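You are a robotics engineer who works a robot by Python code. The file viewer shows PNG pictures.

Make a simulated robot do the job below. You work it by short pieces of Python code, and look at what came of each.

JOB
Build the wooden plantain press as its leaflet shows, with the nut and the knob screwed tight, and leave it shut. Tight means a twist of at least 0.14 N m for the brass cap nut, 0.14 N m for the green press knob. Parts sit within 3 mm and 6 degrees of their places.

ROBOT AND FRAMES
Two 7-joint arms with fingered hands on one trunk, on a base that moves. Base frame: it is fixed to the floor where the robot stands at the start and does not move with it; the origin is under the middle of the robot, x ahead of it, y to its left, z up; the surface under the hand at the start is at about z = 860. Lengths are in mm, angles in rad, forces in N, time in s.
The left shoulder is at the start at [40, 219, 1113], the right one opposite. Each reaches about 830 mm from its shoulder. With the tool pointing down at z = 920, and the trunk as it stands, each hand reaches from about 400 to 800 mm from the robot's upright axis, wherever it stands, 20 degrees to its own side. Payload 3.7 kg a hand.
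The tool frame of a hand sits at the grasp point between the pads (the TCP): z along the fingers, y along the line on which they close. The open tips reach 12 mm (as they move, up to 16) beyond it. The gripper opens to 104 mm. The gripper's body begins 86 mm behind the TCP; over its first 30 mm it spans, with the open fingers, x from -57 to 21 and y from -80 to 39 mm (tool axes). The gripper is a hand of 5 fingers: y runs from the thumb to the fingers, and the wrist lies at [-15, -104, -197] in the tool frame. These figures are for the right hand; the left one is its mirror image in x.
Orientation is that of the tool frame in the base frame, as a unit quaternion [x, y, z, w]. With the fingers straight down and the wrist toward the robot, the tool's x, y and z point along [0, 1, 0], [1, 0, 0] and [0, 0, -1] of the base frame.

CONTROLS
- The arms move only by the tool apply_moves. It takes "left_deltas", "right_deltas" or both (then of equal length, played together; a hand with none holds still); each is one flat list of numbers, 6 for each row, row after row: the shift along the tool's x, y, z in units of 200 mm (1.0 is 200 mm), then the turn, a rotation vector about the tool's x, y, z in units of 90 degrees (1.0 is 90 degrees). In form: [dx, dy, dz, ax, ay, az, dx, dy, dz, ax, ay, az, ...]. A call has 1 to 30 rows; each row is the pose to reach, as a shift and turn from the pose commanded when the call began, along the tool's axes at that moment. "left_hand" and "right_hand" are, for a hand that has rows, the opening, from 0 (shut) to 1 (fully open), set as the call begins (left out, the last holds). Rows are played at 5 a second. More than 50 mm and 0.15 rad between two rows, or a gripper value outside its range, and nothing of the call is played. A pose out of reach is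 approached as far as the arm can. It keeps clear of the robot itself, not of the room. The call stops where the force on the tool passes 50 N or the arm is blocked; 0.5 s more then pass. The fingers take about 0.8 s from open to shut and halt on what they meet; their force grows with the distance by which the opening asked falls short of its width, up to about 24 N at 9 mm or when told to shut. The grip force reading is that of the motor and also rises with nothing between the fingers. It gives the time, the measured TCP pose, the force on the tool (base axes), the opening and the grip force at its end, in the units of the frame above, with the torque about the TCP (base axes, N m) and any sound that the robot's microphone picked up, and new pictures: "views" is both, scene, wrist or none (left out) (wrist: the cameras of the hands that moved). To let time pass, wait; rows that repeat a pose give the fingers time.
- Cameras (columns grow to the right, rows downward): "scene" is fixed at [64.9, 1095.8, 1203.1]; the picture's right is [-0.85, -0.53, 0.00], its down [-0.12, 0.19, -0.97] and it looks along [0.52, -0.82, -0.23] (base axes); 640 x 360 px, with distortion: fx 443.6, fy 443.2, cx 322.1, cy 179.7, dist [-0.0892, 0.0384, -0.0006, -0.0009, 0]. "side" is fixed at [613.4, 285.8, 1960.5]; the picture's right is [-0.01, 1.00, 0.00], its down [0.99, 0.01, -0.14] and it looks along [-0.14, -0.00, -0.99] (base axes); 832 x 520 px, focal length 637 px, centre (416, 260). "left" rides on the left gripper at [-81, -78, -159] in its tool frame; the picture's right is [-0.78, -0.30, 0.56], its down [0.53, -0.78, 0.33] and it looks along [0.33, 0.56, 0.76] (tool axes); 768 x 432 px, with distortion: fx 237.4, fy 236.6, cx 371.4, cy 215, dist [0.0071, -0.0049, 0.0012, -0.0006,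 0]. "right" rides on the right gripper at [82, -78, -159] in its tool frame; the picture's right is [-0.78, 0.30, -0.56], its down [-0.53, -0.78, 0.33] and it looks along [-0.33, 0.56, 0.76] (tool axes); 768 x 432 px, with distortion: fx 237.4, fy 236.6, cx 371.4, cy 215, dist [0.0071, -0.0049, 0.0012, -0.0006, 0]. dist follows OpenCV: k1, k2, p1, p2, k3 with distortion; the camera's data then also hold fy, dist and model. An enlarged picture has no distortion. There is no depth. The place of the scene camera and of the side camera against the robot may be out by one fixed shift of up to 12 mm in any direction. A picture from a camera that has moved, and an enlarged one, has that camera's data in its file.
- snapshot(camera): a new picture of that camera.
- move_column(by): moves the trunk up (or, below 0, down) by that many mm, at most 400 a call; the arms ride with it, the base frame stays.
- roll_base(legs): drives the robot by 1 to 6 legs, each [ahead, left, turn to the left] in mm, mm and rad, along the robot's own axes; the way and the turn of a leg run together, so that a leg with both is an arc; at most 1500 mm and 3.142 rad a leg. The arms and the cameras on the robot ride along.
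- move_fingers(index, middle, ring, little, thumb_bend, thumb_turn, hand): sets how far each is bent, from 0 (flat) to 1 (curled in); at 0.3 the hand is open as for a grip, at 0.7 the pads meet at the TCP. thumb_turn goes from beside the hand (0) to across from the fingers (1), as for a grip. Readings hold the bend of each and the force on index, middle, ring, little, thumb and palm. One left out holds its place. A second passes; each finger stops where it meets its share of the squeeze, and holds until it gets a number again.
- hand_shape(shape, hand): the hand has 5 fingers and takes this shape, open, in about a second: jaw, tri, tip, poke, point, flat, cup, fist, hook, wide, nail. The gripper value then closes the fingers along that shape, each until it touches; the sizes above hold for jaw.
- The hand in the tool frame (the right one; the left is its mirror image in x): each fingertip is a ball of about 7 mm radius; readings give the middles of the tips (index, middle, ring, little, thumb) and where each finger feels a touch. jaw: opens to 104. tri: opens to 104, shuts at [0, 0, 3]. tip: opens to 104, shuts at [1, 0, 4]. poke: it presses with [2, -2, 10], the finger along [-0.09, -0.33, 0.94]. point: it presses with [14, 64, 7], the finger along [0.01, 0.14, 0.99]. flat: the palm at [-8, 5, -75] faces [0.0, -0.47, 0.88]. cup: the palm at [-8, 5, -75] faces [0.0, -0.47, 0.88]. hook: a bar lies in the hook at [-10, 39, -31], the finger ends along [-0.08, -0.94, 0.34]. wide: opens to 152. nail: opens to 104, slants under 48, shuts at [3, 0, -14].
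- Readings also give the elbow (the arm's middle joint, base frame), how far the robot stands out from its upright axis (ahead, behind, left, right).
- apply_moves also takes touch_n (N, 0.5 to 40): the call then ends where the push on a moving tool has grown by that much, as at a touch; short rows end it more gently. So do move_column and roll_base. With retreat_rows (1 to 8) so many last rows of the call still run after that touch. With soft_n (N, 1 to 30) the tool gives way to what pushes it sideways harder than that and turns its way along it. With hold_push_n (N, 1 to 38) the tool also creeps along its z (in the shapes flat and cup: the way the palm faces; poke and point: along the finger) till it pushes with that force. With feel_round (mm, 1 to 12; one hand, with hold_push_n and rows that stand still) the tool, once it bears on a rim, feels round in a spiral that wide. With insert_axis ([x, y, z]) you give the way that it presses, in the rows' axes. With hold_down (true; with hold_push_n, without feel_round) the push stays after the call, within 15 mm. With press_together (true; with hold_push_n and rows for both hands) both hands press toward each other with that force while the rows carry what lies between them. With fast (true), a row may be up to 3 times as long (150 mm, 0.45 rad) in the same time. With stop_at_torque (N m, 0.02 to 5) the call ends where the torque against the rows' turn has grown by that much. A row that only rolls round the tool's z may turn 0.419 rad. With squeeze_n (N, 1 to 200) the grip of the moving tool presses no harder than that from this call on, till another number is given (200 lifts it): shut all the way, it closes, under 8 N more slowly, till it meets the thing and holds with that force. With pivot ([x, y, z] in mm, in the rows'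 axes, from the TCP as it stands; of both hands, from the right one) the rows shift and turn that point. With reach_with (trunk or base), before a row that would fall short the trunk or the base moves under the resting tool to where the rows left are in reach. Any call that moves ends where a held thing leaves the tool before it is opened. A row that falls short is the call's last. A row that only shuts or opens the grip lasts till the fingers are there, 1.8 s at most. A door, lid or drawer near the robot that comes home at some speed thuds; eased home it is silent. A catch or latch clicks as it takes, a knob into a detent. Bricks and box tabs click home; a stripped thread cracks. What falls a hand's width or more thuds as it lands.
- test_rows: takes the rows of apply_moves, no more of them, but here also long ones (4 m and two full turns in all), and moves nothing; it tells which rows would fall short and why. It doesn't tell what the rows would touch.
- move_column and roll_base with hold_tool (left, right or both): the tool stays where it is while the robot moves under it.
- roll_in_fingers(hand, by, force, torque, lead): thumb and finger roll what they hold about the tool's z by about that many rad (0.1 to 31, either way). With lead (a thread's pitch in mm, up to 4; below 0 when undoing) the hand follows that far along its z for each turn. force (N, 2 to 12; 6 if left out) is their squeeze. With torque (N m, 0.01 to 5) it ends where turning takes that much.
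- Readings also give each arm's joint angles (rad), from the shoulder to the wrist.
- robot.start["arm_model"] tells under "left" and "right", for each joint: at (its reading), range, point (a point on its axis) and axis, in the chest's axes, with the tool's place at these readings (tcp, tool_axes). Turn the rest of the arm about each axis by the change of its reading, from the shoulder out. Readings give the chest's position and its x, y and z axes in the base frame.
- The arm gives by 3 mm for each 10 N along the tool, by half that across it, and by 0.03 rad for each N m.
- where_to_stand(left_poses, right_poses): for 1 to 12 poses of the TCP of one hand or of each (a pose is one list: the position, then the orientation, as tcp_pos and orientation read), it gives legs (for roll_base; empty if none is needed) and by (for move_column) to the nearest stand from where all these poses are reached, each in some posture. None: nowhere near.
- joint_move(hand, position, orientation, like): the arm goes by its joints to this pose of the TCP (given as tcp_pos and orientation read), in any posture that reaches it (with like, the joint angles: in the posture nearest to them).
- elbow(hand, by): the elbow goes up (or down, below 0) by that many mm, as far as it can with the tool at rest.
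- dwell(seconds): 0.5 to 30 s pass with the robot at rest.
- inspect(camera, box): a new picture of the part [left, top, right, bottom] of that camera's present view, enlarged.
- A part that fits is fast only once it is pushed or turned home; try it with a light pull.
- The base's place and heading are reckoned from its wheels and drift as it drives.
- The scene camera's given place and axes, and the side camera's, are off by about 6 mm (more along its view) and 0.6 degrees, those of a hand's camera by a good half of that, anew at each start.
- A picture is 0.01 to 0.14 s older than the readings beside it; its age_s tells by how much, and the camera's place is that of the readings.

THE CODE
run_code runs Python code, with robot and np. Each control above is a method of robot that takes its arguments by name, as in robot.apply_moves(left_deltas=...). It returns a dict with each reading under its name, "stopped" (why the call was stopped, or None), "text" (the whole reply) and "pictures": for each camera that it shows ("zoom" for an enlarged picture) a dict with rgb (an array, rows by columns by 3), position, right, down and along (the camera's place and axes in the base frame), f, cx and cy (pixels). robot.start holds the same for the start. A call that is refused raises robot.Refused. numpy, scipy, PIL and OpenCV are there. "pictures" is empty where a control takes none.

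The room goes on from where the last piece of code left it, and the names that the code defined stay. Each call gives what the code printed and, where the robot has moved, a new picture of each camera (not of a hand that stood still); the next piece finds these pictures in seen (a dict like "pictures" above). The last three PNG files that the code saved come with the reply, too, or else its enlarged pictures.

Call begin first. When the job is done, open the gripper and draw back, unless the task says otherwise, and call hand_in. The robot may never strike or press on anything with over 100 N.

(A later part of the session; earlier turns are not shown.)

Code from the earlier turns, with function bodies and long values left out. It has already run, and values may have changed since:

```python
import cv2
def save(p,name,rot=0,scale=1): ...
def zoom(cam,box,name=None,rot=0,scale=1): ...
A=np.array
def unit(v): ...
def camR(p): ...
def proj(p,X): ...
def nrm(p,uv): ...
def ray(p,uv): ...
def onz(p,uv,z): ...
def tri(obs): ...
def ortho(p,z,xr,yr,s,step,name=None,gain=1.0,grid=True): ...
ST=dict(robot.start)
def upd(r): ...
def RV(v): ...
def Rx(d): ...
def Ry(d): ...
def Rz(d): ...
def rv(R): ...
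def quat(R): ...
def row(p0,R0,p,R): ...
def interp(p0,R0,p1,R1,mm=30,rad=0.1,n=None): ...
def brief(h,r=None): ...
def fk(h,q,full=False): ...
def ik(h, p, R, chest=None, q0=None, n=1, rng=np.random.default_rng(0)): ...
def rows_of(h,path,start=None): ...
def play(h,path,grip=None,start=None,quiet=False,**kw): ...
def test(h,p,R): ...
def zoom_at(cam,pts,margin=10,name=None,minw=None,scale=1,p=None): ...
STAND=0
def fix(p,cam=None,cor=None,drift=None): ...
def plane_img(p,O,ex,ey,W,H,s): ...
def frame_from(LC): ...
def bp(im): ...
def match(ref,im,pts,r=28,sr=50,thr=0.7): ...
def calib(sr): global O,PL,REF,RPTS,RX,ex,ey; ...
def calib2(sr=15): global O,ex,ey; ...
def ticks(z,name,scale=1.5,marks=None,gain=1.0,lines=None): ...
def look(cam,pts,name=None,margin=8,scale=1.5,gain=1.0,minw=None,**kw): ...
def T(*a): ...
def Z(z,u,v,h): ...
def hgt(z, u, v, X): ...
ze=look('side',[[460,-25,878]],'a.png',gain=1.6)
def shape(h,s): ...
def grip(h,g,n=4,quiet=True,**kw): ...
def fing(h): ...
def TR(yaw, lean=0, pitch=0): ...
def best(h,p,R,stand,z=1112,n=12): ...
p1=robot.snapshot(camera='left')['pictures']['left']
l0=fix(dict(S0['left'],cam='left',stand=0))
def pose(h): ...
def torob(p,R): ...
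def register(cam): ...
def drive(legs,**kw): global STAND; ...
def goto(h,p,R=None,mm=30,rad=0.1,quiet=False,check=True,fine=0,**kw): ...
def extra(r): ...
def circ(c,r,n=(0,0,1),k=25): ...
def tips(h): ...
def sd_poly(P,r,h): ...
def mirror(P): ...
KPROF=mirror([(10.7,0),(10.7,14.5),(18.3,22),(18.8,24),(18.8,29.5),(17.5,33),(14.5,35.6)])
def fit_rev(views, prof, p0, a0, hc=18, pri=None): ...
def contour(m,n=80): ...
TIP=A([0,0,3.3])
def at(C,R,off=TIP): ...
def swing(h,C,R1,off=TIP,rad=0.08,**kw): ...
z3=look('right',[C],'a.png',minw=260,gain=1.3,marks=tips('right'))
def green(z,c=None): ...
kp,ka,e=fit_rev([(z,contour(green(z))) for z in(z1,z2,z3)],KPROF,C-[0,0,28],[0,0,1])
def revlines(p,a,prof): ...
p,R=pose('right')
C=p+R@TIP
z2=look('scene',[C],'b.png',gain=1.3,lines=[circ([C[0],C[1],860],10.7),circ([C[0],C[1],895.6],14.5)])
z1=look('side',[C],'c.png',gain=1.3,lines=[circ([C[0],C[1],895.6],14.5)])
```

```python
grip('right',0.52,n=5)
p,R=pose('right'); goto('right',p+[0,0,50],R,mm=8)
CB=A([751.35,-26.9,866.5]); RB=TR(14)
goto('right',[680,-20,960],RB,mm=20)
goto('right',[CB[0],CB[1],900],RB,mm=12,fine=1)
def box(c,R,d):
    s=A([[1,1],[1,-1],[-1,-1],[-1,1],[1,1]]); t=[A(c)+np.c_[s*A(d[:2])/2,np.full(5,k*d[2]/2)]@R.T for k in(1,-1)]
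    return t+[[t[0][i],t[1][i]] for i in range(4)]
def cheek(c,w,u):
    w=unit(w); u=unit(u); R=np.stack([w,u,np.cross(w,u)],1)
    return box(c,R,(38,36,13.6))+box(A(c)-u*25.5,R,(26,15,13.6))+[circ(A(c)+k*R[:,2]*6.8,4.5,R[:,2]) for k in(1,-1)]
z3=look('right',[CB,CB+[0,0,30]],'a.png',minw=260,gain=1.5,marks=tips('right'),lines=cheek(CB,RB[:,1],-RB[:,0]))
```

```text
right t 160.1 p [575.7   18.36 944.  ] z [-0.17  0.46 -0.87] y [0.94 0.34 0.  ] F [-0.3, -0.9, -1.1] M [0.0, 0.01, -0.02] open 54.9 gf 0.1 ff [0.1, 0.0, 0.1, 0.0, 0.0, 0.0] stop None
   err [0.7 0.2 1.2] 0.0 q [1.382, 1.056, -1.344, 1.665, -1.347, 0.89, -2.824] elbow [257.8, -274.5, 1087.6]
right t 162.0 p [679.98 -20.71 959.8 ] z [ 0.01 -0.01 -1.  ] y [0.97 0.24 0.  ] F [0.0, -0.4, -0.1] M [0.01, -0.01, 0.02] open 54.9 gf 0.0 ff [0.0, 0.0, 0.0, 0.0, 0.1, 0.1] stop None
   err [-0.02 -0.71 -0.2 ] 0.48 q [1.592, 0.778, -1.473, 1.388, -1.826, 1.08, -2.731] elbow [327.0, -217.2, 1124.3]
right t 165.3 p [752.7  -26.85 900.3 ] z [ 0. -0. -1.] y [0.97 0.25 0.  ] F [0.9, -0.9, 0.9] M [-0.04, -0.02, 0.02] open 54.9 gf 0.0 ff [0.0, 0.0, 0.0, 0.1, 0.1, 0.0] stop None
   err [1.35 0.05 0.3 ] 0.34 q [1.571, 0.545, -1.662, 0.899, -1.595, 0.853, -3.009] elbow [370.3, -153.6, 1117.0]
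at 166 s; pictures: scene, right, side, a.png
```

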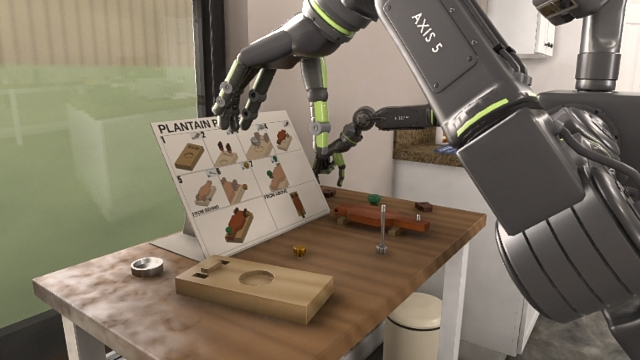

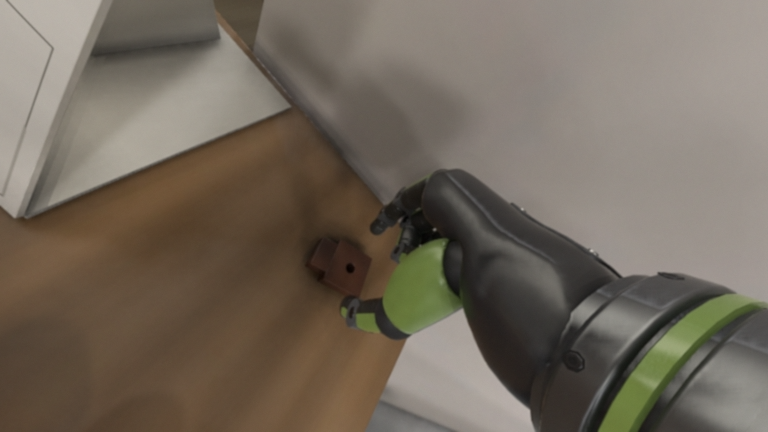

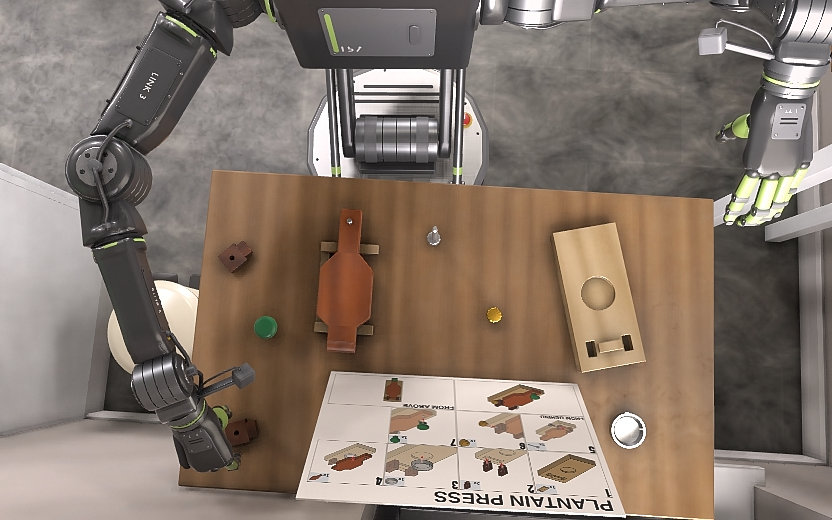

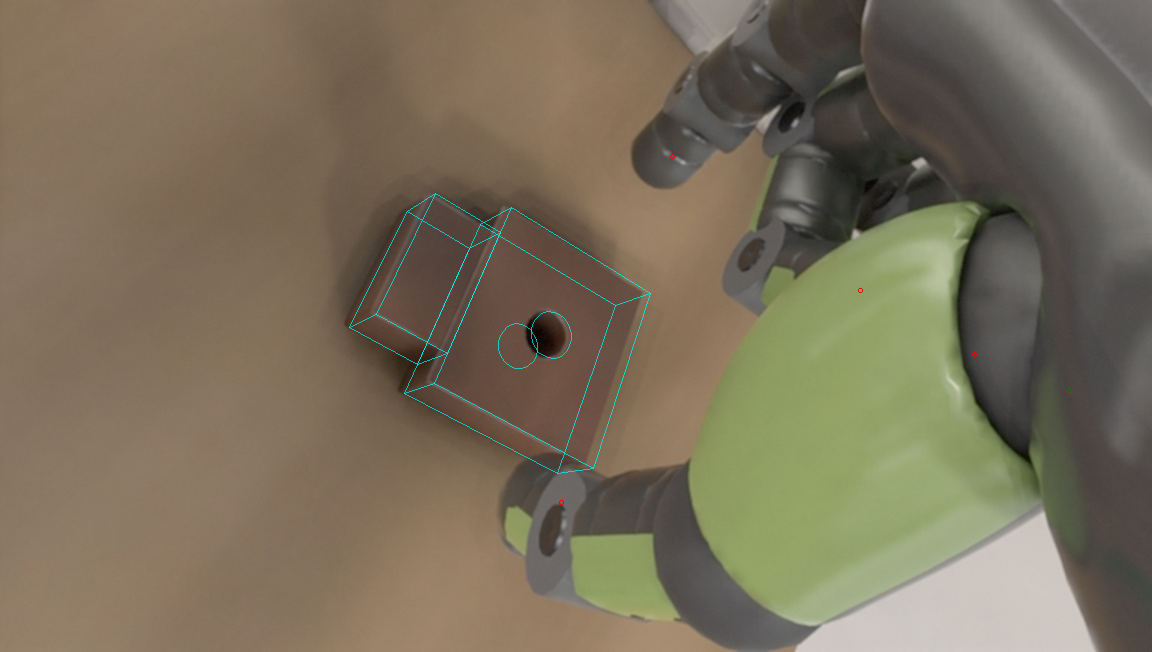

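```python
goto('right',[CB[0],CB[1],880],RB,mm=6,quiet=True)
r=goto('right',[CB[0],CB[1],866],RB,mm=1.5,touch_n=2)
p,R=pose('right'); print('touch at',p)
goto('right',p+[0,0,1.2],R,quiet=True)
grip('right',0,n=6,squeeze_n=12,quiet=False); fing('right')
p,R=pose('right'); ZPICK=p[2]; goto('right',p+[0,0,30],R,mm=6)
p,R=pose('right')
z3=look('right',[p],'a.png',minw=260,gain=1.5,marks=tips('right'))
```

```text
right t 171.5 p [750.59 -25.76 873.  ] z [ 0.  0. -1.] y [0.97 0.24 0.  ] F [0.3, -0.6, 0.3] M [-0.01, -0.01, -0.02] open 54.2 gf 0.0 ff [0.3, 0.1, 0.0, 0.1, 0.0, 0.1] stop stopped in row 8 (right hand): the force on the tool changed by as much as was asked; the commanded pose now lies on the row's line, as far along as the tool got
   >> right_touch: [[2.7, 37.0, 12.4], -, -, -, -] | stopped in row 8 (right hand): the force on the tool changed by as much as was asked; the commanded pose now lies on the row's line, as far along as the tool got
touch at [750.59 -25.76 873.  ]
right t 174.7 p [751.19 -25.86 873.4 ] z [ 0.  0. -1.] y [0.97 0.24 0.  ] F [-0.4, 0.4, 0.8] M [-0.03, 0.01, 0.02] open 32.1 gf 11.6 ff [11.2, 0.0, 0.0, 0.0, 11.2, 0.0] stop None
   >> left_mean force: [-0.06, 0.07, -0.01] | right_mean force: [0.22, -0.06, 0.06] | right_touch: [[0.0, 17.0, 3.9], -, -, -, [-0.2, -20.3, 3.5]]
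tip 32.1 [0.59, 1.0, 1.0, 1.0, 0.55, 1.0] [[0.0, 21.1, 3.5], [-8.9, -3.5, -56.9], [-25.5, -5.7, -64.0], [-36.0, -6.9, -69.6], [0.0, -26.8, 3.3]]
right t 176.4 p [751.19 -25.56 902.7 ] z [ 0.  0. -1.] y [0.97 0.24 0.  ] F [0.2, -0.5, 0.4] M [-0.03, 0.0, 0.02] open 32.1 gf 12.1 ff [11.2, 0.1, 0.1, 0.0, 11.2, 0.1] stop None
   err [-0.   0.3 -0.7] 0.0 q [1.574, 0.548, -1.655, 0.906, -1.602, 0.866, -2.997] elbow [366.5, -153.9, 1117.9]
at 177 s; pictures: scene, right, side, a.png
```

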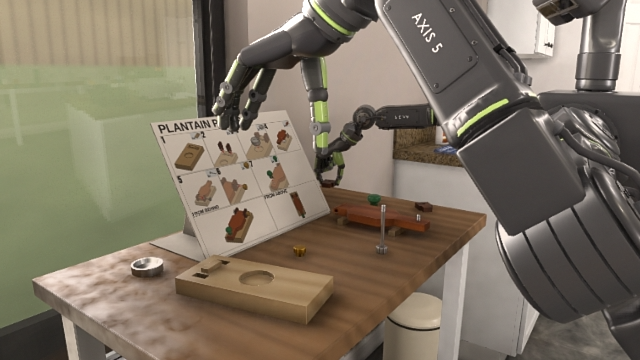

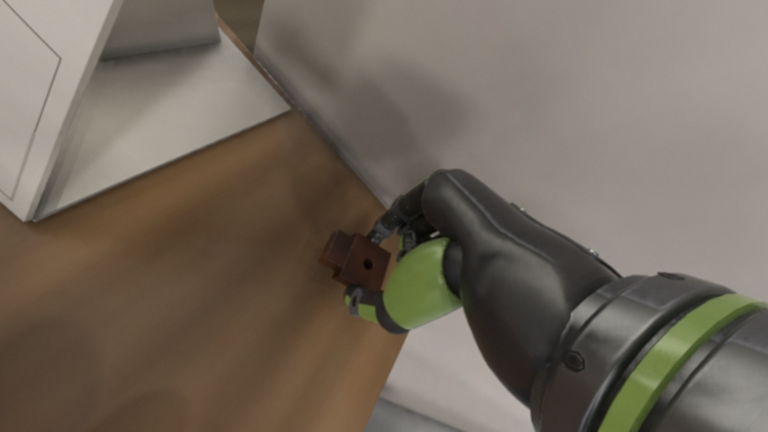

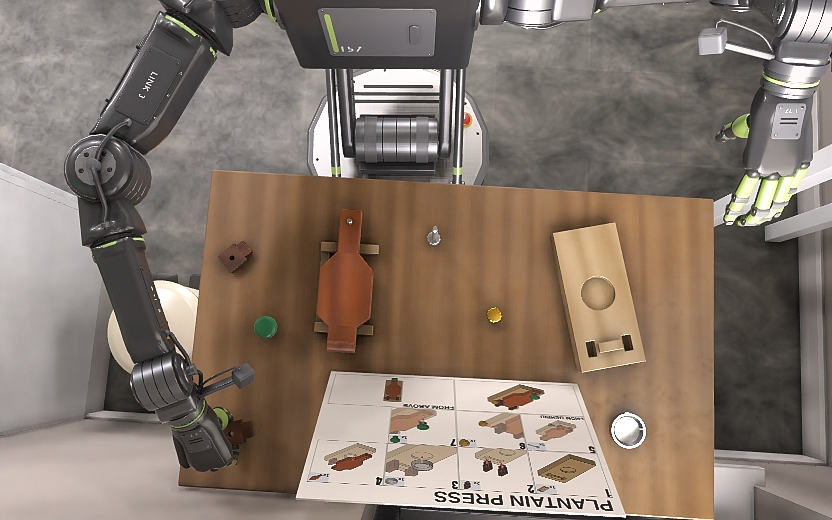

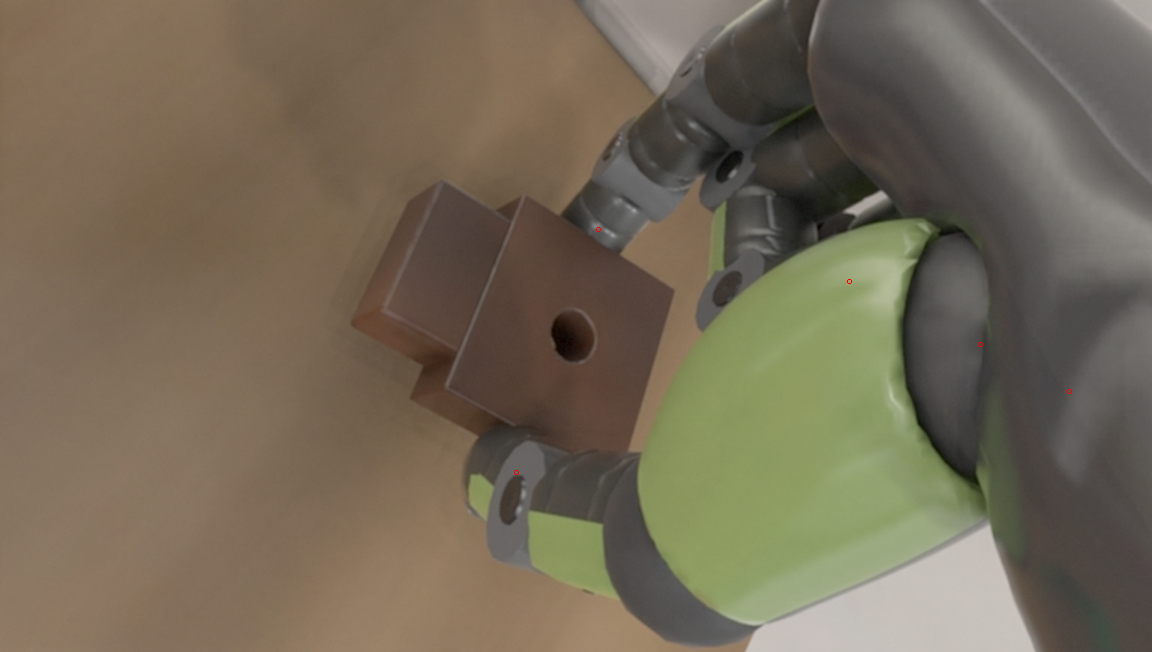

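```python
goto('right',[700,-20,950],TR(10),mm=20,quiet=True)
goto('right',[580,40,960],TR(10),mm=25,quiet=True)
goto('right',[575,335,950],TR(10),mm=25)
goto('right',[575,335,882],TR(10),mm=10,quiet=True)
r=goto('right',[575,335,868],TR(10),mm=1.5,touch_n=2)
if r['stopped']:
    grip('right',0.5,n=5)
    p,R=pose('right'); goto('right',p+[0,0,40],R,mm=8,quiet=True)
    goto('right',[520,200,1050],TR(10),mm=25)
    register('right')
    z1=look('side',[[575,335,873]],'a.png',gain=1.5)
```

```text
right t 185.4 p [574.21 334.76 949.2 ] z [-0.    0.01 -1.  ] y [ 0.98  0.18 -0.  ] F [0.4, -0.7, 0.1] M [0.0, -0.01, 0.03] open 32.1 gf 11.7 ff [11.1, 0.0, 0.0, 0.0, 11.1, 0.0] stop None
   err [-0.79 -0.24 -0.8 ] 0.46 q [1.749, 0.019, -1.698, 1.44, -2.009, 1.278, -1.789] elbow [405.7, 7.6, 1174.2]
right t 190.8 p [575.81 334.76 871.5 ] z [ 0. -0. -1.] y [0.98 0.18 0.  ] F [0.2, -0.6, 0.7] M [0.01, 0.0, -0.02] open 30.6 gf 12.3 ff [12.1, 0.0, 0.0, 0.0, 11.4, 0.0] stop stopped in row 10 (right hand): the force on the tool changed by as much as was asked; the commanded pose now lies on the row's line, as far along as the tool got
   >> right_touch: [[0.0, 18.4, 4.9], -, -, -, [-0.1, -21.3, 3.2]] | stopped in row 10 (right hand): the force on the tool changed by as much as was asked; the commanded pose now lies on the row's line, as far along as the tool got
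right t 197.4 p [ 520.71  198.54 1048.4 ] z [-0.    0.01 -1.  ] y [0.98 0.18 0.  ] F [-0.4, 0.2, -0.9] M [0.0, 0.0, -0.03] open 52.1 gf 0.1 ff [0.0, 0.1, 0.0, 0.1, 0.1, 0.0] stop None
   err [ 0.71 -1.46 -1.6 ] 0.34 q [1.95, 0.459, -1.581, 1.892, -1.817, 1.415, -1.841] elbow [358.3, -129.0, 1225.6]
register right 43 drift [1.75 4.41 1.95] view err [-0.32 -0.22  0.38 -1.18 -1.13 -0.66] rms 0.17
at 199 s; pictures: scene, right, side, a.png
```

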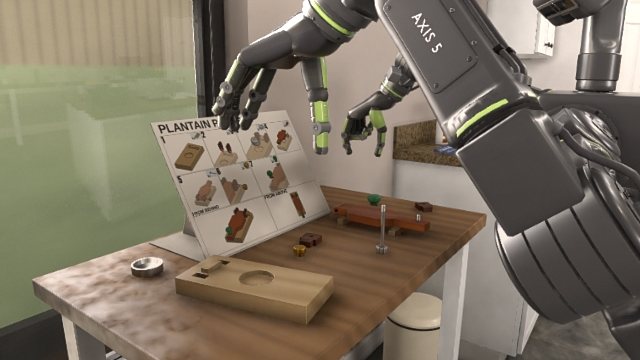

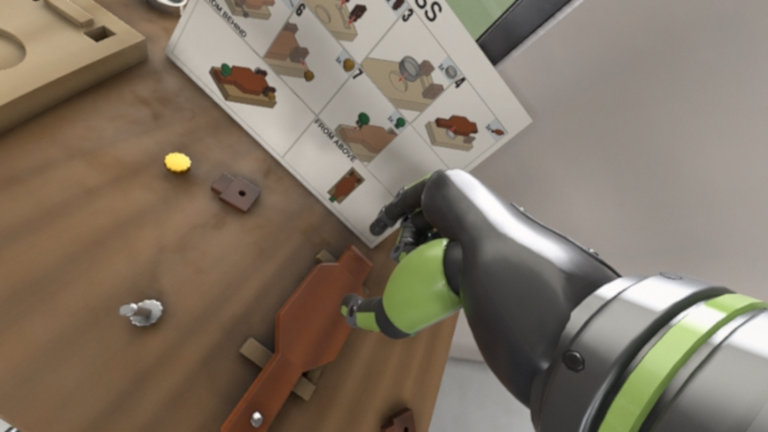

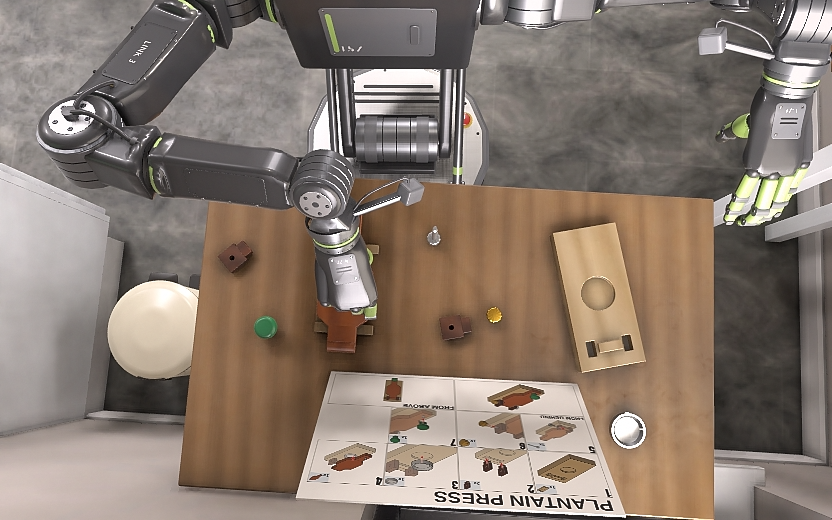

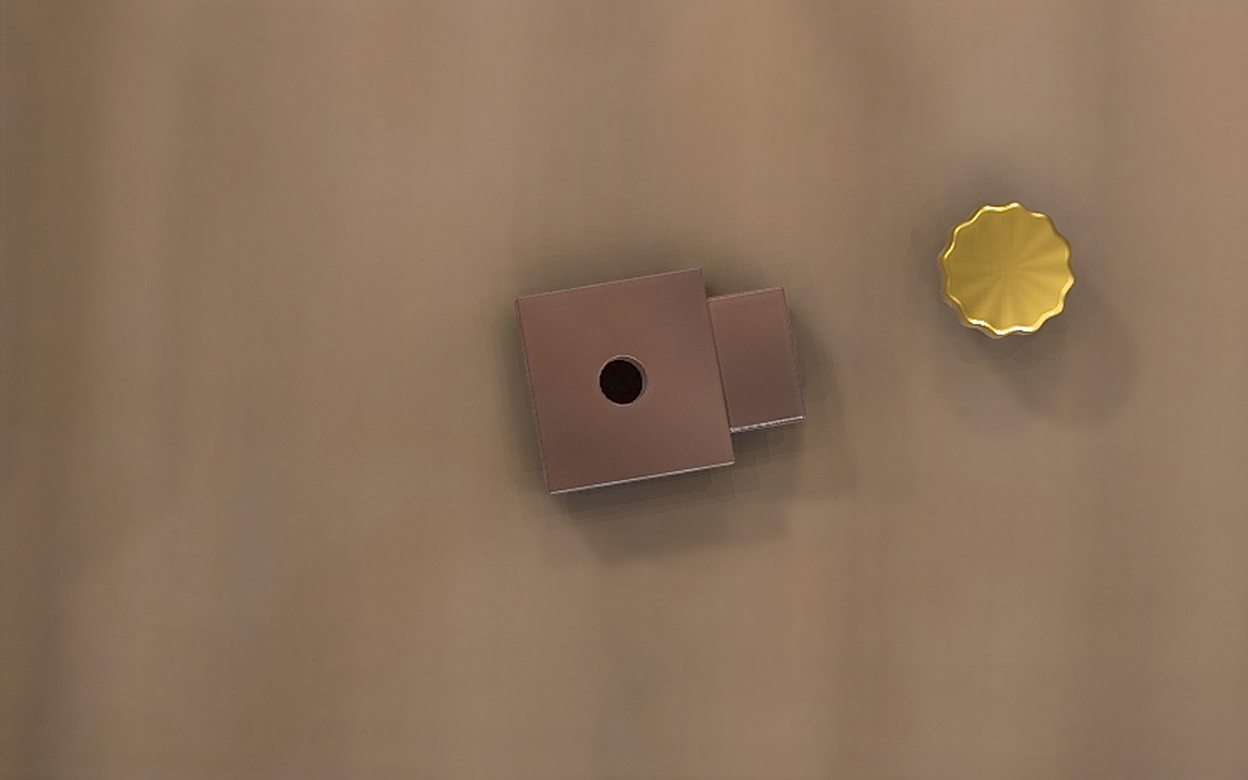

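```python
def lying(z,pts):
    P=A([Z(z,u,v,873.2) for u,v in pts]); c=P.mean(0); u=unit(P[0]+P[3]-P[1]-P[2]); w=unit(P[2]+P[3]-P[0]-P[1])
    yaw=(np.degrees(np.arctan2(u[1],u[0]))+90+np.degrees(np.arctan2(w[1],w[0])))/2
    print(c,yaw,np.linalg.norm(P[0]-P[1]),np.linalg.norm(P[2]-P[1])); return A([c[0],c[1],866.5]),yaw
CB,yawB=lying(z1,[(517,298),(702,268),(734,464),(550,493)])
CA,yawA=lying(ze,[(391,354),(537,236),(652,379),(510,498)])
def jmove(h,p,R,like):
    pr,Rr=torob(p,R); r=upd(robot.joint_move(hand=h,position=pr.tolist(),orientation=quat(Rr),like=[float(x) for x in like])); brief(h); extra(r); print('   q',ST[h+'_joint angles'],'elbow',ST[h+'_elbow'])
def ikw(h,p,R,q0):
    e,q,el,m=ik(h,*torob(p,R),q0=q0)[0]; print('ik',round(e,4),q,el.round(),round(m,2)); return q
goto('right',[480,-40,1100],TR(10),mm=30)
q=ikw('right',[480,-60,1100],TR(20,-30),[1.3,0.9,-1.3,1.9,1.8,-0.9,0.2])
```

```text
[573.61 335.16 873.2 ] 9.223817990777254 35.96803073451725 37.76878467129716
[454.24 -46.7  873.2 ] 40.65016423236075 35.98820378627794 36.65440075888154
right t 203.2 p [ 478.63  -38.86 1100.7 ] z [-0.  0. -1.] y [0.99 0.17 0.  ] F [0.1, -0.3, -0.6] M [0.01, -0.07, 0.01] open 52.1 gf 0.1 ff [0.0, 0.0, 0.1, 0.0, 0.0, 0.1] stop None
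   err [-1.37  1.14  0.7 ] 0.36 q [2.026, 1.18, -1.457, 2.075, -1.595, 1.475, -2.391] elbow [210.5, -291.5, 1183.9]
ik 0.0 [ 1.57  1.34 -1.09  1.8   2.02 -1.3   0.35] [ 178. -310. 1129.] 0.71
at 203 s; pictures: scene, right, side
```

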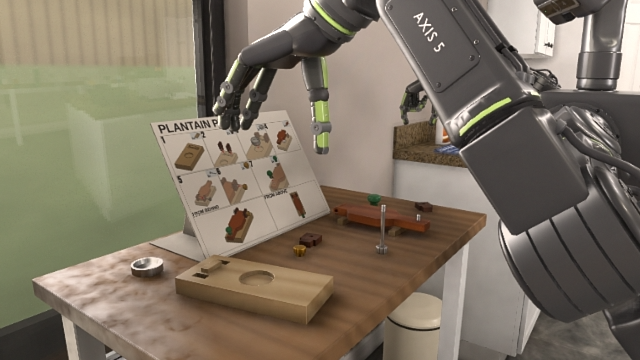

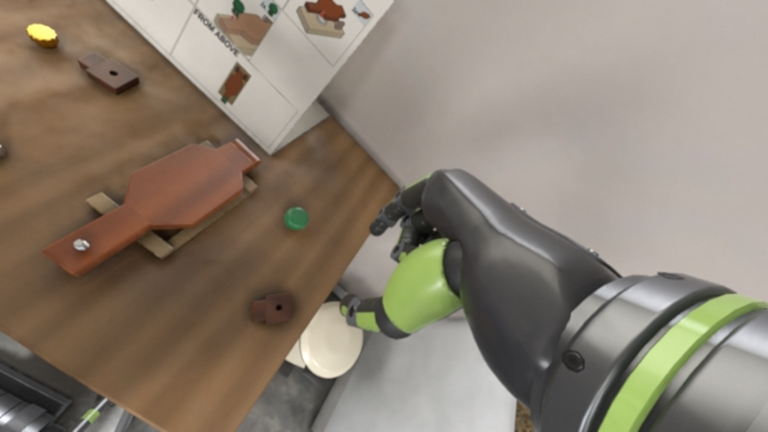

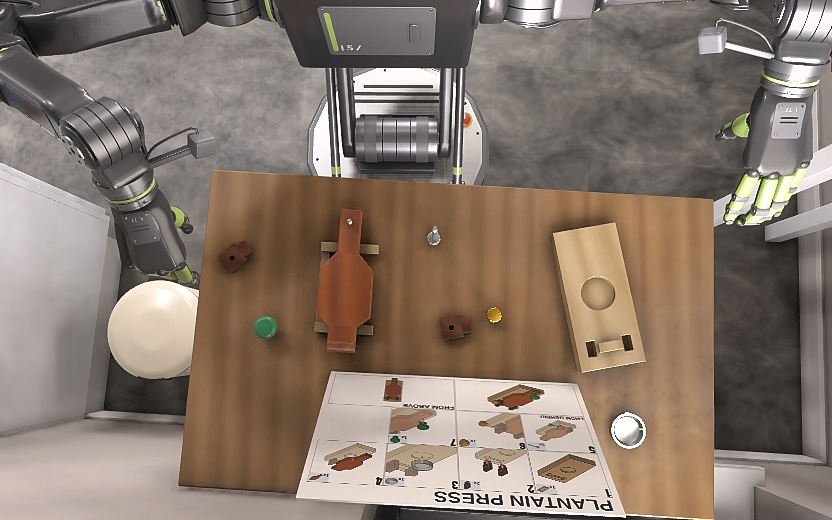

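```python
jmove('right',[480,-60,1100],TR(20,-30),q)
ALPHA=42
RA=TR(yawA,-ALPHA); CP=CA+[0,0,2.0]
goto('right',at(CP+[0,0,90],RA),RA,mm=25)
goto('right',at(CP+[0,0,28],RA),RA,mm=10,fine=1)
wA=Rz(yawA)[:,0]; uA=-Rz(yawA)[:,1]
z3=look('right',[CA,CA+[0,0,30]],'a.png',minw=260,gain=1.5,marks=tips('right'),lines=cheek(CA,wA,uA))
z2=look('scene',[CA+[0,0,20]],'b.png',gain=1.3,marks=tips('right'))
```

```text
right t 211.9 p [ 479.77  -59.15 1099.7 ] z [-0.17  0.47 -0.87] y [ 0.94  0.34 -0.  ] F [0.7, 0.5, 0.9] M [-0.03, 0.03, 0.02] open 52.1 gf 0.1 ff [0.1, 0.1, 0.0, 0.0, 0.1, 0.0] stop None
   q [1.569, 1.332, -1.08, 1.791, 2.018, -1.309, 0.354] elbow [177.5, -308.4, 1130.8]
right t 213.8 p [455.75 -48.6  961.7 ] z [-0.43  0.51 -0.74] y [0.76 0.65 0.  ] F [-0.2, 0.5, -1.0] M [0.0, 0.01, -0.01] open 52.1 gf 0.1 ff [0.1, 0.0, 0.0, 0.0, 0.1, 0.0] stop None
   err [ 0.07 -0.23  0.75] 0.15 q [1.18, 1.304, -1.157, 1.66, 2.344, -1.225, -0.269] elbow [184.6, -306.4, 1087.6]
right t 216.3 p [455.25 -48.5  898.1 ] z [-0.43  0.51 -0.74] y [ 0.76  0.65 -0.01] F [0.0, -0.9, 1.1] M [-0.03, 0.01, 0.01] open 52.1 gf 0.1 ff [0.0, 0.0, 0.0, 0.0, 0.0, 0.0] stop None
   err [-0.43 -0.13 -0.85] 0.47 q [1.052, 1.281, -1.187, 1.628, 2.332, -1.14, -0.389] elbow [185.6, -303.9, 1069.9]
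at 218 s; pictures: scene, right, side, a.png, b.png
```

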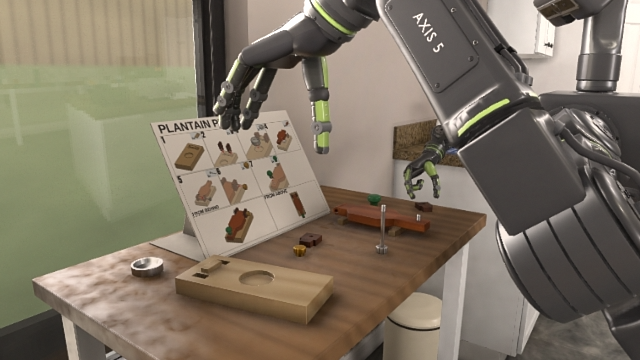

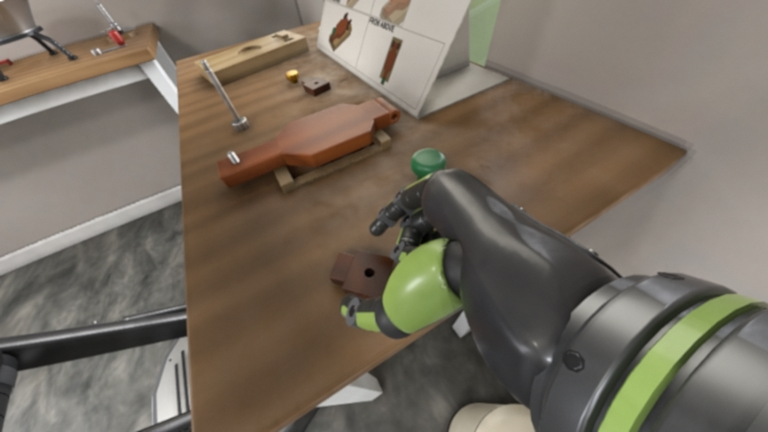

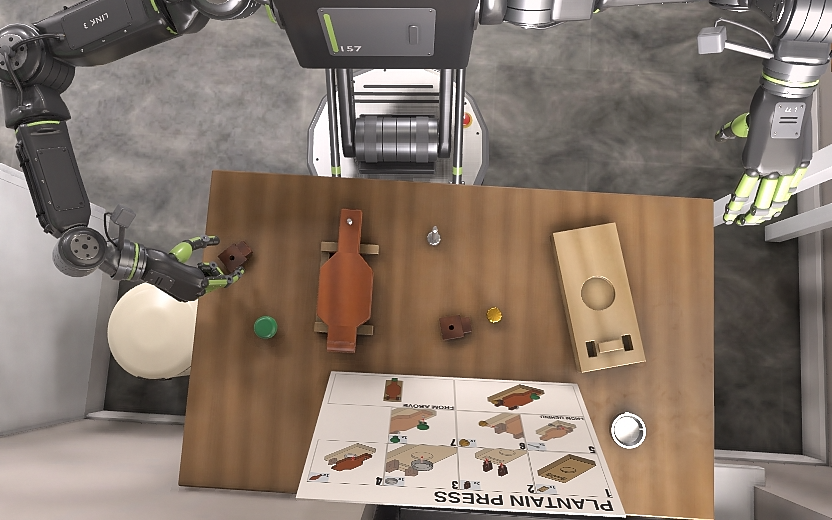

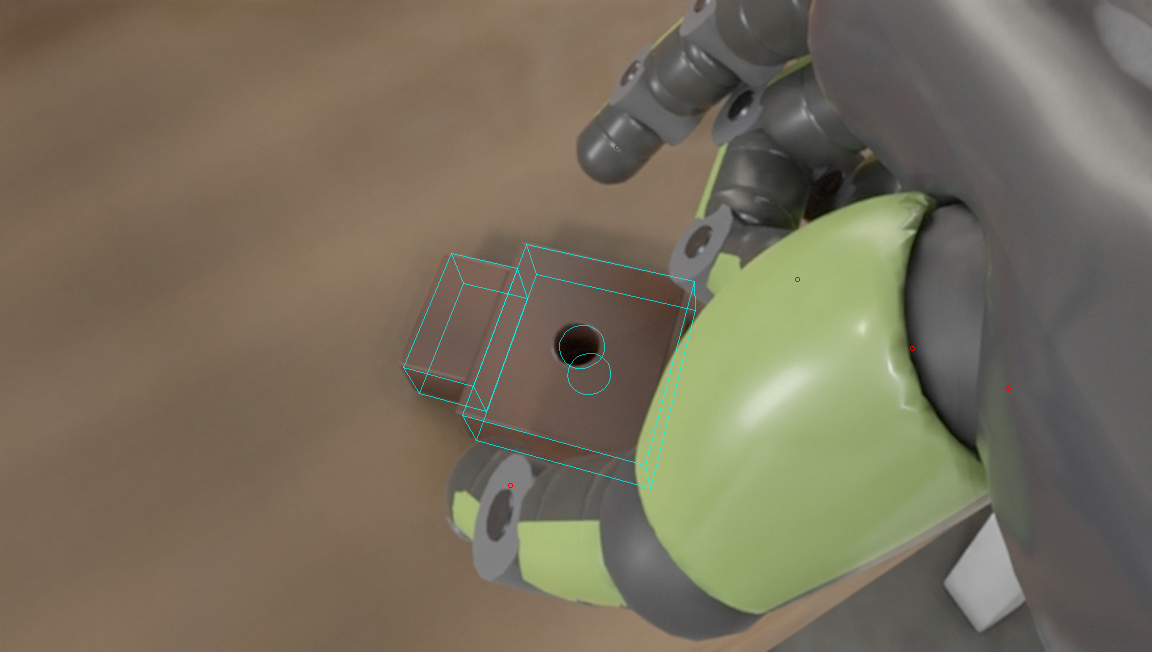

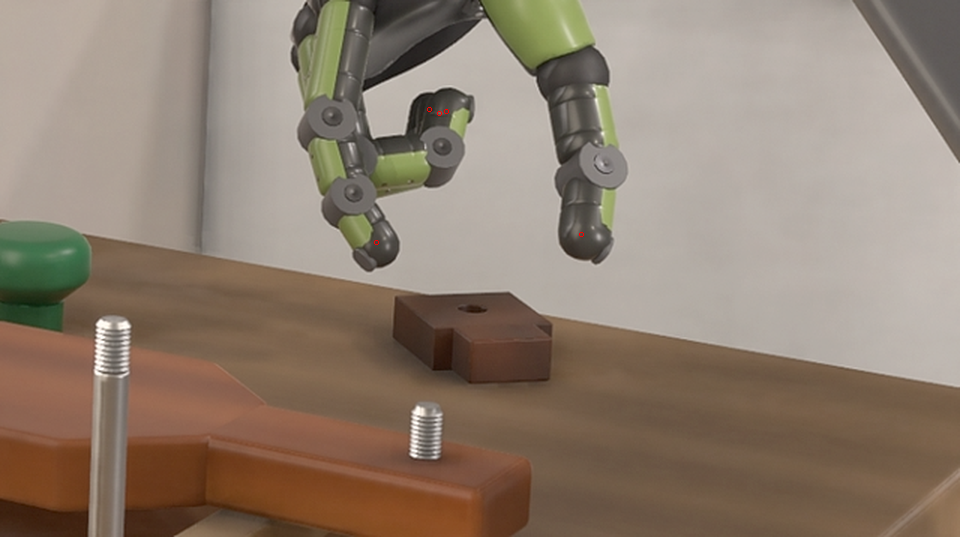

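```python
def pick_cheek(C,yaw,alpha):
    R=TR(yaw,-alpha); w=Rz(yaw)[:,0]; u=-Rz(yaw)[:,1]
    C=C+w*1.0+u*0.5
    goto('right',at(C+[0,0,11],R),R,mm=6,quiet=True,fine=1)
    r=goto('right',at(C+[0,0,-4],R),R,mm=1.5,touch_n=2)
    p,R1=pose('right'); print('touch at',p+R1@TIP-C)
    goto('right',p+[0,0,0.8],R,quiet=True)
    grip('right',0,n=6,squeeze_n=18,quiet=False); fing('right')
    p,R1=pose('right'); G=(p,R1); goto('right',p+[0,0,30],R,mm=6)
    return G
G=pick_cheek(CA,yawA,ALPHA)
def inhand(G,c,w,u): p,R=G; return R.T@(c-p),R.T@w,R.T@u
IH=inhand(G,CA,wA,uA); print(IH)
def held(h,IH): p,R=pose(h); return p+R@IH[0],R@IH[1],R@IH[2]
c,w,u=held('right',IH)
z3=look('right',[c],'a.png',minw=200,gain=1.5,lines=cheek(c,w,u))
z2=look('scene',[c],'b.png',gain=1.5,lines=cheek(c,w,u))
z1=look('side',[c],'c.png',gain=1.5,lines=cheek(c,w,u))
```

```text
right t 224.2 p [455.95 -47.6  873.  ] z [-0.43  0.51 -0.74] y [0.76 0.65 0.  ] F [0.0, -0.5, -0.2] M [-0.02, -0.01, 0.03] open 52.0 gf 0.0 ff [0.0, 0.0, 0.1, 0.1, 0.3, 0.0] stop stopped in row 9 (right hand): the force on the tool changed by as much as was asked; the commanded pose now lies on the row's line, as far along as the tool got
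   >> stopped in row 9 (right hand): the force on the tool changed by as much as was asked; the commanded pose now lies on the row's line, as far along as the tool got
touch at [-0.81  0.52  4.05]
right t 227.5 p [456.25 -47.6  873.4 ] z [-0.43  0.51 -0.75] y [ 0.76  0.65 -0.  ] F [0.0, 0.6, 0.2] M [-0.03, 0.03, 0.0] open 31.6 gf 18.1 ff [17.2, 0.0, 0.0, 0.0, 17.2, 0.1] stop None
   >> left_mean force: [0.02, -0.06, -0.05] | right_mean force: [0.02, -0.18, -0.1] | right_touch: [[1.0, 19.9, 3.6], -, -, -, [0.5, -19.0, 2.7]]
tip 31.6 [0.58, 1.0, 1.0, 1.0, 0.57, 1.0] [[2.1, 23.7, 3.6], [-7.7, -2.3, -58.3], [-25.8, -6.0, -65.0], [-36.9, -5.6, -70.0], [0.2, -24.0, 3.3]]
right t 229.3 p [456.25 -47.8  903.  ] z [-0.43  0.51 -0.75] y [ 0.76  0.65 -0.  ] F [-0.7, -0.4, -0.3] M [0.01, 0.02, 0.0] open 32.3 gf 17.6 ff [17.3, 0.0, 0.0, 0.0, 17.3, 0.0] stop None
   err [ 0.  -0.2 -0.4] 0.2 q [1.044, 1.278, -1.161, 1.632, 2.325, -1.147, -0.377] elbow [182.6, -301.4, 1070.3]
(array([-3.12, -0.93,  6.47]), array([ 0.,  1., -0.]), array([-0.75,  0.  , -0.67]))
at 231 s; pictures: scene, right, side, a.png, b.png, c.png
```

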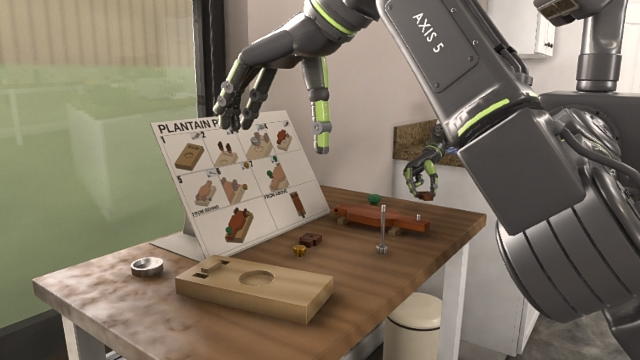

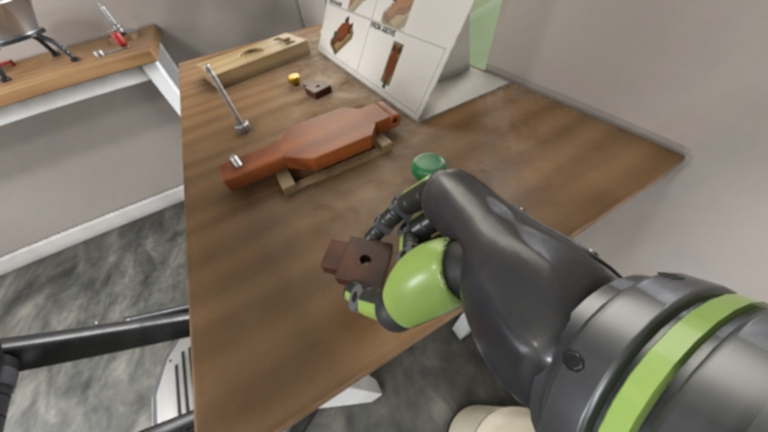

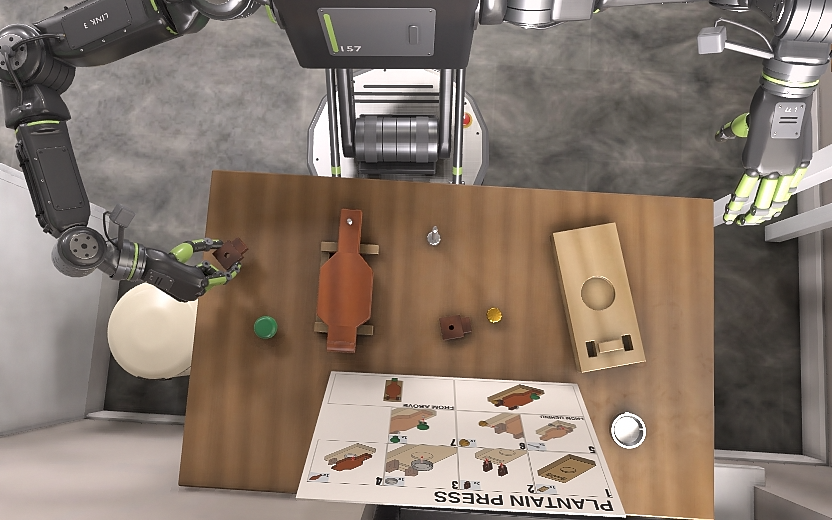

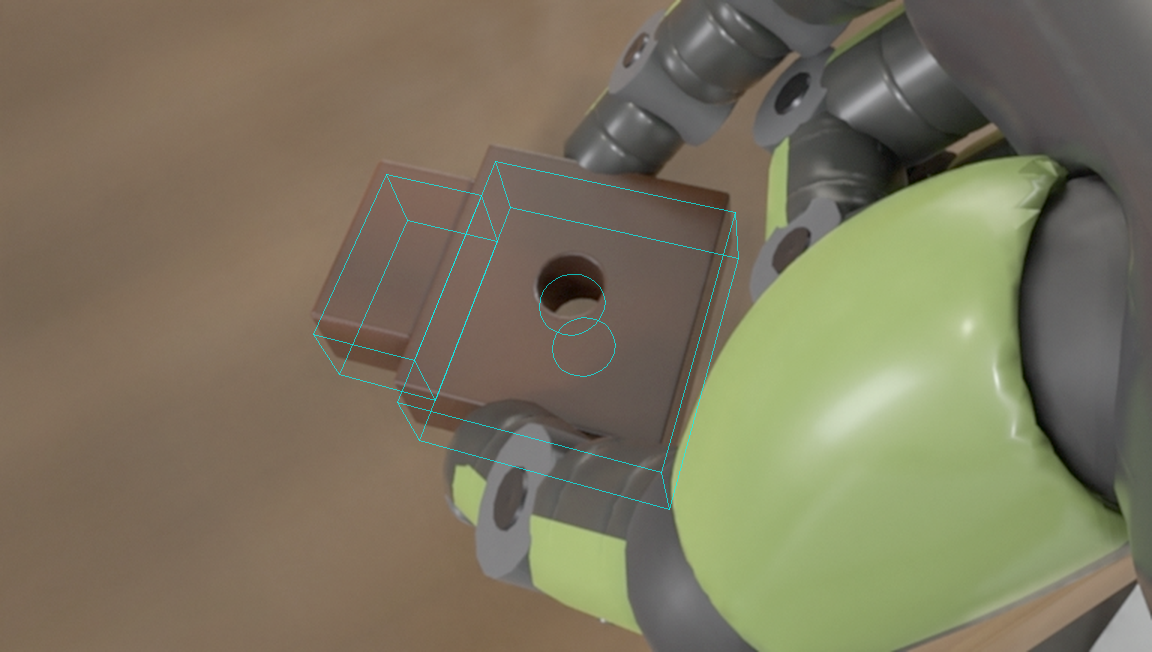

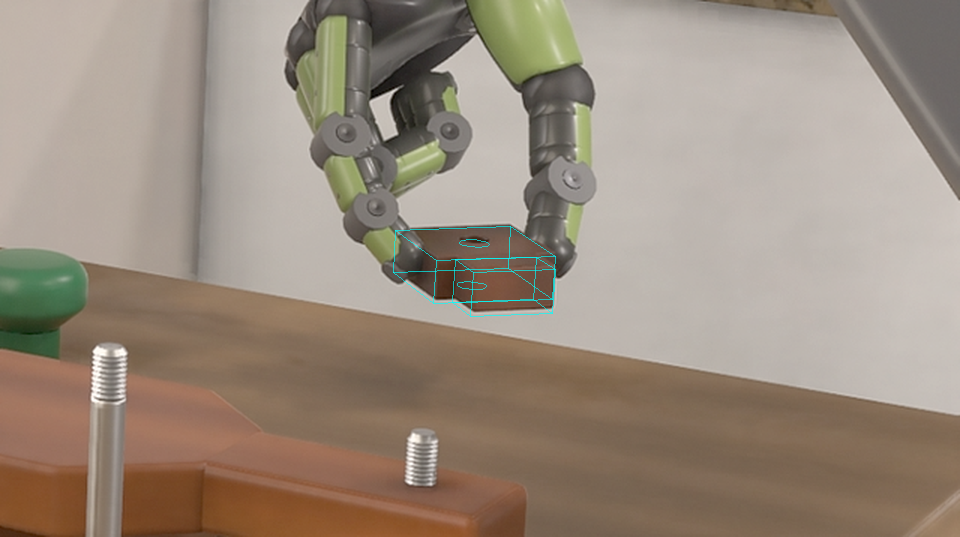

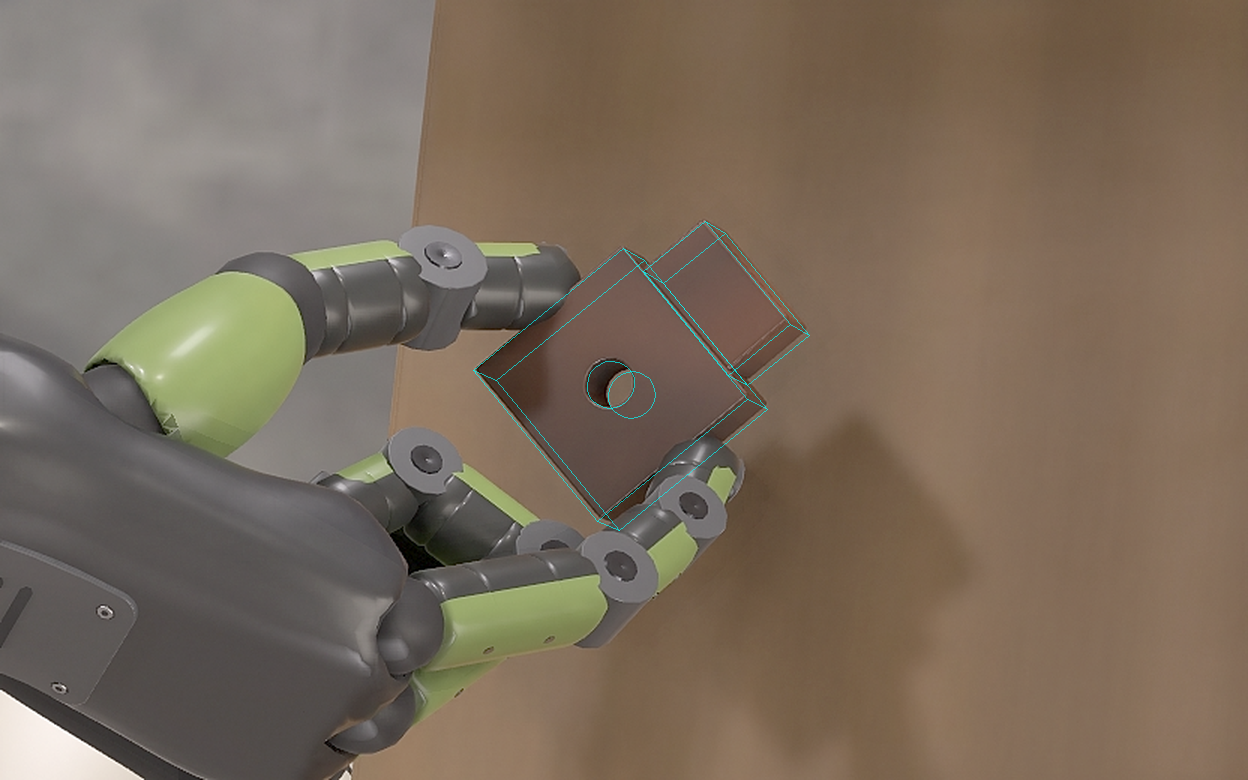

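```python
p,R=pose('right'); goto('right',p+[20,20,130],R,mm=20)
z4=fix(dict(zoom('right',[0,0,256,144],'a.png'),cam='right',stand=STAND))
cp=A(ST['chest position'])
for rel,R in[([400,330,1100],TR(0,0,30)),([400,300,1060],TR(-10,20,35)),([380,350,1120],TR(0,30,45))]:
    p=A(rel)+[cp[0],cp[1],0]
    ikw('left',p,R,[0,0.6,0,2.0,1.6,-0.6,0]); ikw('left',p,R,ST['left_joint angles'])
print(ST['left_joint angles'])
```

```text
right t 235.1 p [ 476.61  -27.56 1032.9 ] z [-0.44  0.5  -0.74] y [ 0.76  0.65 -0.  ] F [0.3, -0.2, -0.1] M [-0.01, -0.03, 0.0] open 30.7 gf 18.2 ff [16.5, 0.1, 0.1, 0.0, 16.5, 0.0] stop None
   err [ 0.36  0.24 -0.1 ] 0.16 q [1.337, 1.199, -1.087, 1.609, 2.293, -1.347, -0.059] elbow [216.7, -296.4, 1094.8]
ik 0.0002 [ 0.23  1.22  0.48  2.49  1.06 -1.46  0.72] [ 132.  733. 1023.] 0.02
ik 0.0 [-0.97  1.43  1.52  2.49  1.1  -1.15  0.89] [  72.  749. 1103.] 0.02
ik 0.0001 [-0.06  0.9   0.67  2.48  1.17 -1.2   0.6 ] [ 95. 688. 928.] 0.04
ik 0.0001 [-0.82  1.21  1.13  2.48  1.15 -0.73  0.84] [  27.  735. 1046.] 0.04
ik 0.0396 [ 0.01  0.8   0.91  2.5   1.16 -1.31  0.76] [105. 671. 908.] 0.01
ik 0.0396 [-0.64  1.03  1.23  2.5   1.16 -0.87  0.97] [  8. 713. 994.] 0.01
[-0.853, 1.417, 1.763, 1.97, 1.62, -1.651, 0.248]
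at 235 s; pictures: scene, right, side, a.png
```

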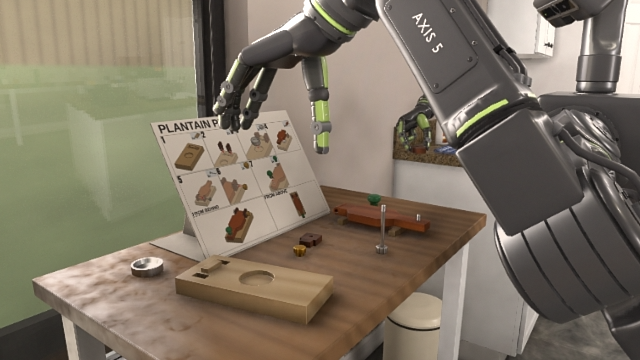

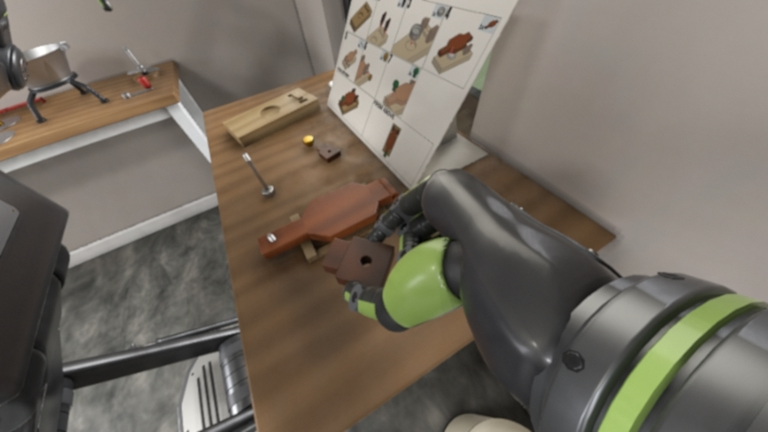

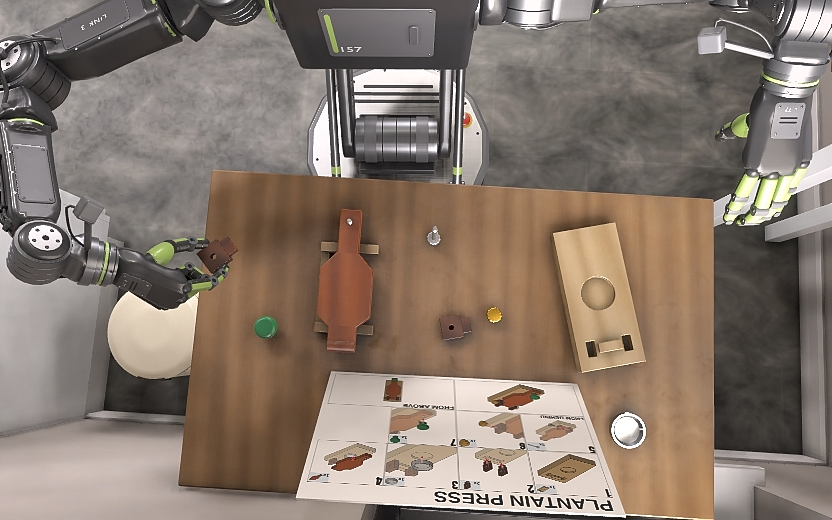

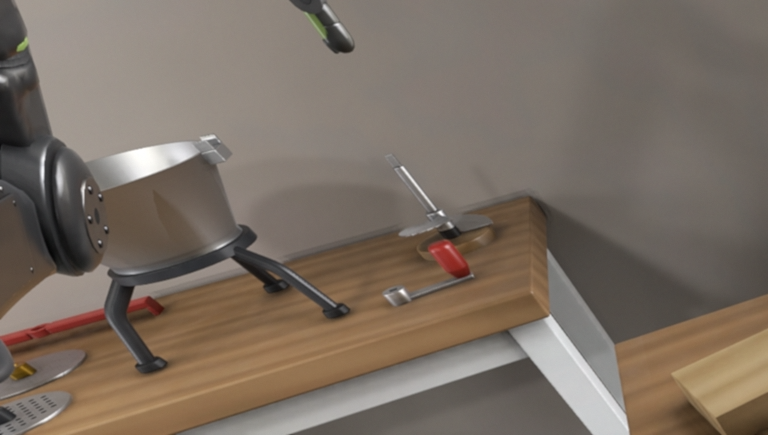

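```python
z4['sc']=1
cor,e=tri([(z4,A([547,288.])),(fix(dict(p1,cam='left',stand=0)),A([358,219.])),(l0,A([262,413.]))]); print(cor,e)
for zt in(cor[2],800):
    f1=Z(z4,150,368,zt); f2=Z(z4,337,312,zt); f3=Z(z4,275,288,zt); b=Z(z4,455,240,zt)
    print(zt,f1,f2,f3,'pot top',hgt(z4,210,138,(f2+f3)/2),'shaft',hgt(z4,392,158,b))
```

```text
[ 279.45 1022.06  857.07] [17.09, 8.59, 14.15]
857.0664535735507 [-174.34 1216.44  857.07] [  35.78 1208.12  857.07] [ -59.82 1394.49  857.07] pot top [  40.9  1316.4  1031.05] shaft [ 183.85 1367.47  963.68]
800 [-277.38 1436.09  800.  ] [ -32.44 1426.38  800.  ] [-143.88 1643.64  800.  ] pot top [ -26.47 1552.61 1002.82] shaft [ 140.17 1612.15  924.28]
at 235 s; pictures: none, as the robot has not moved
```

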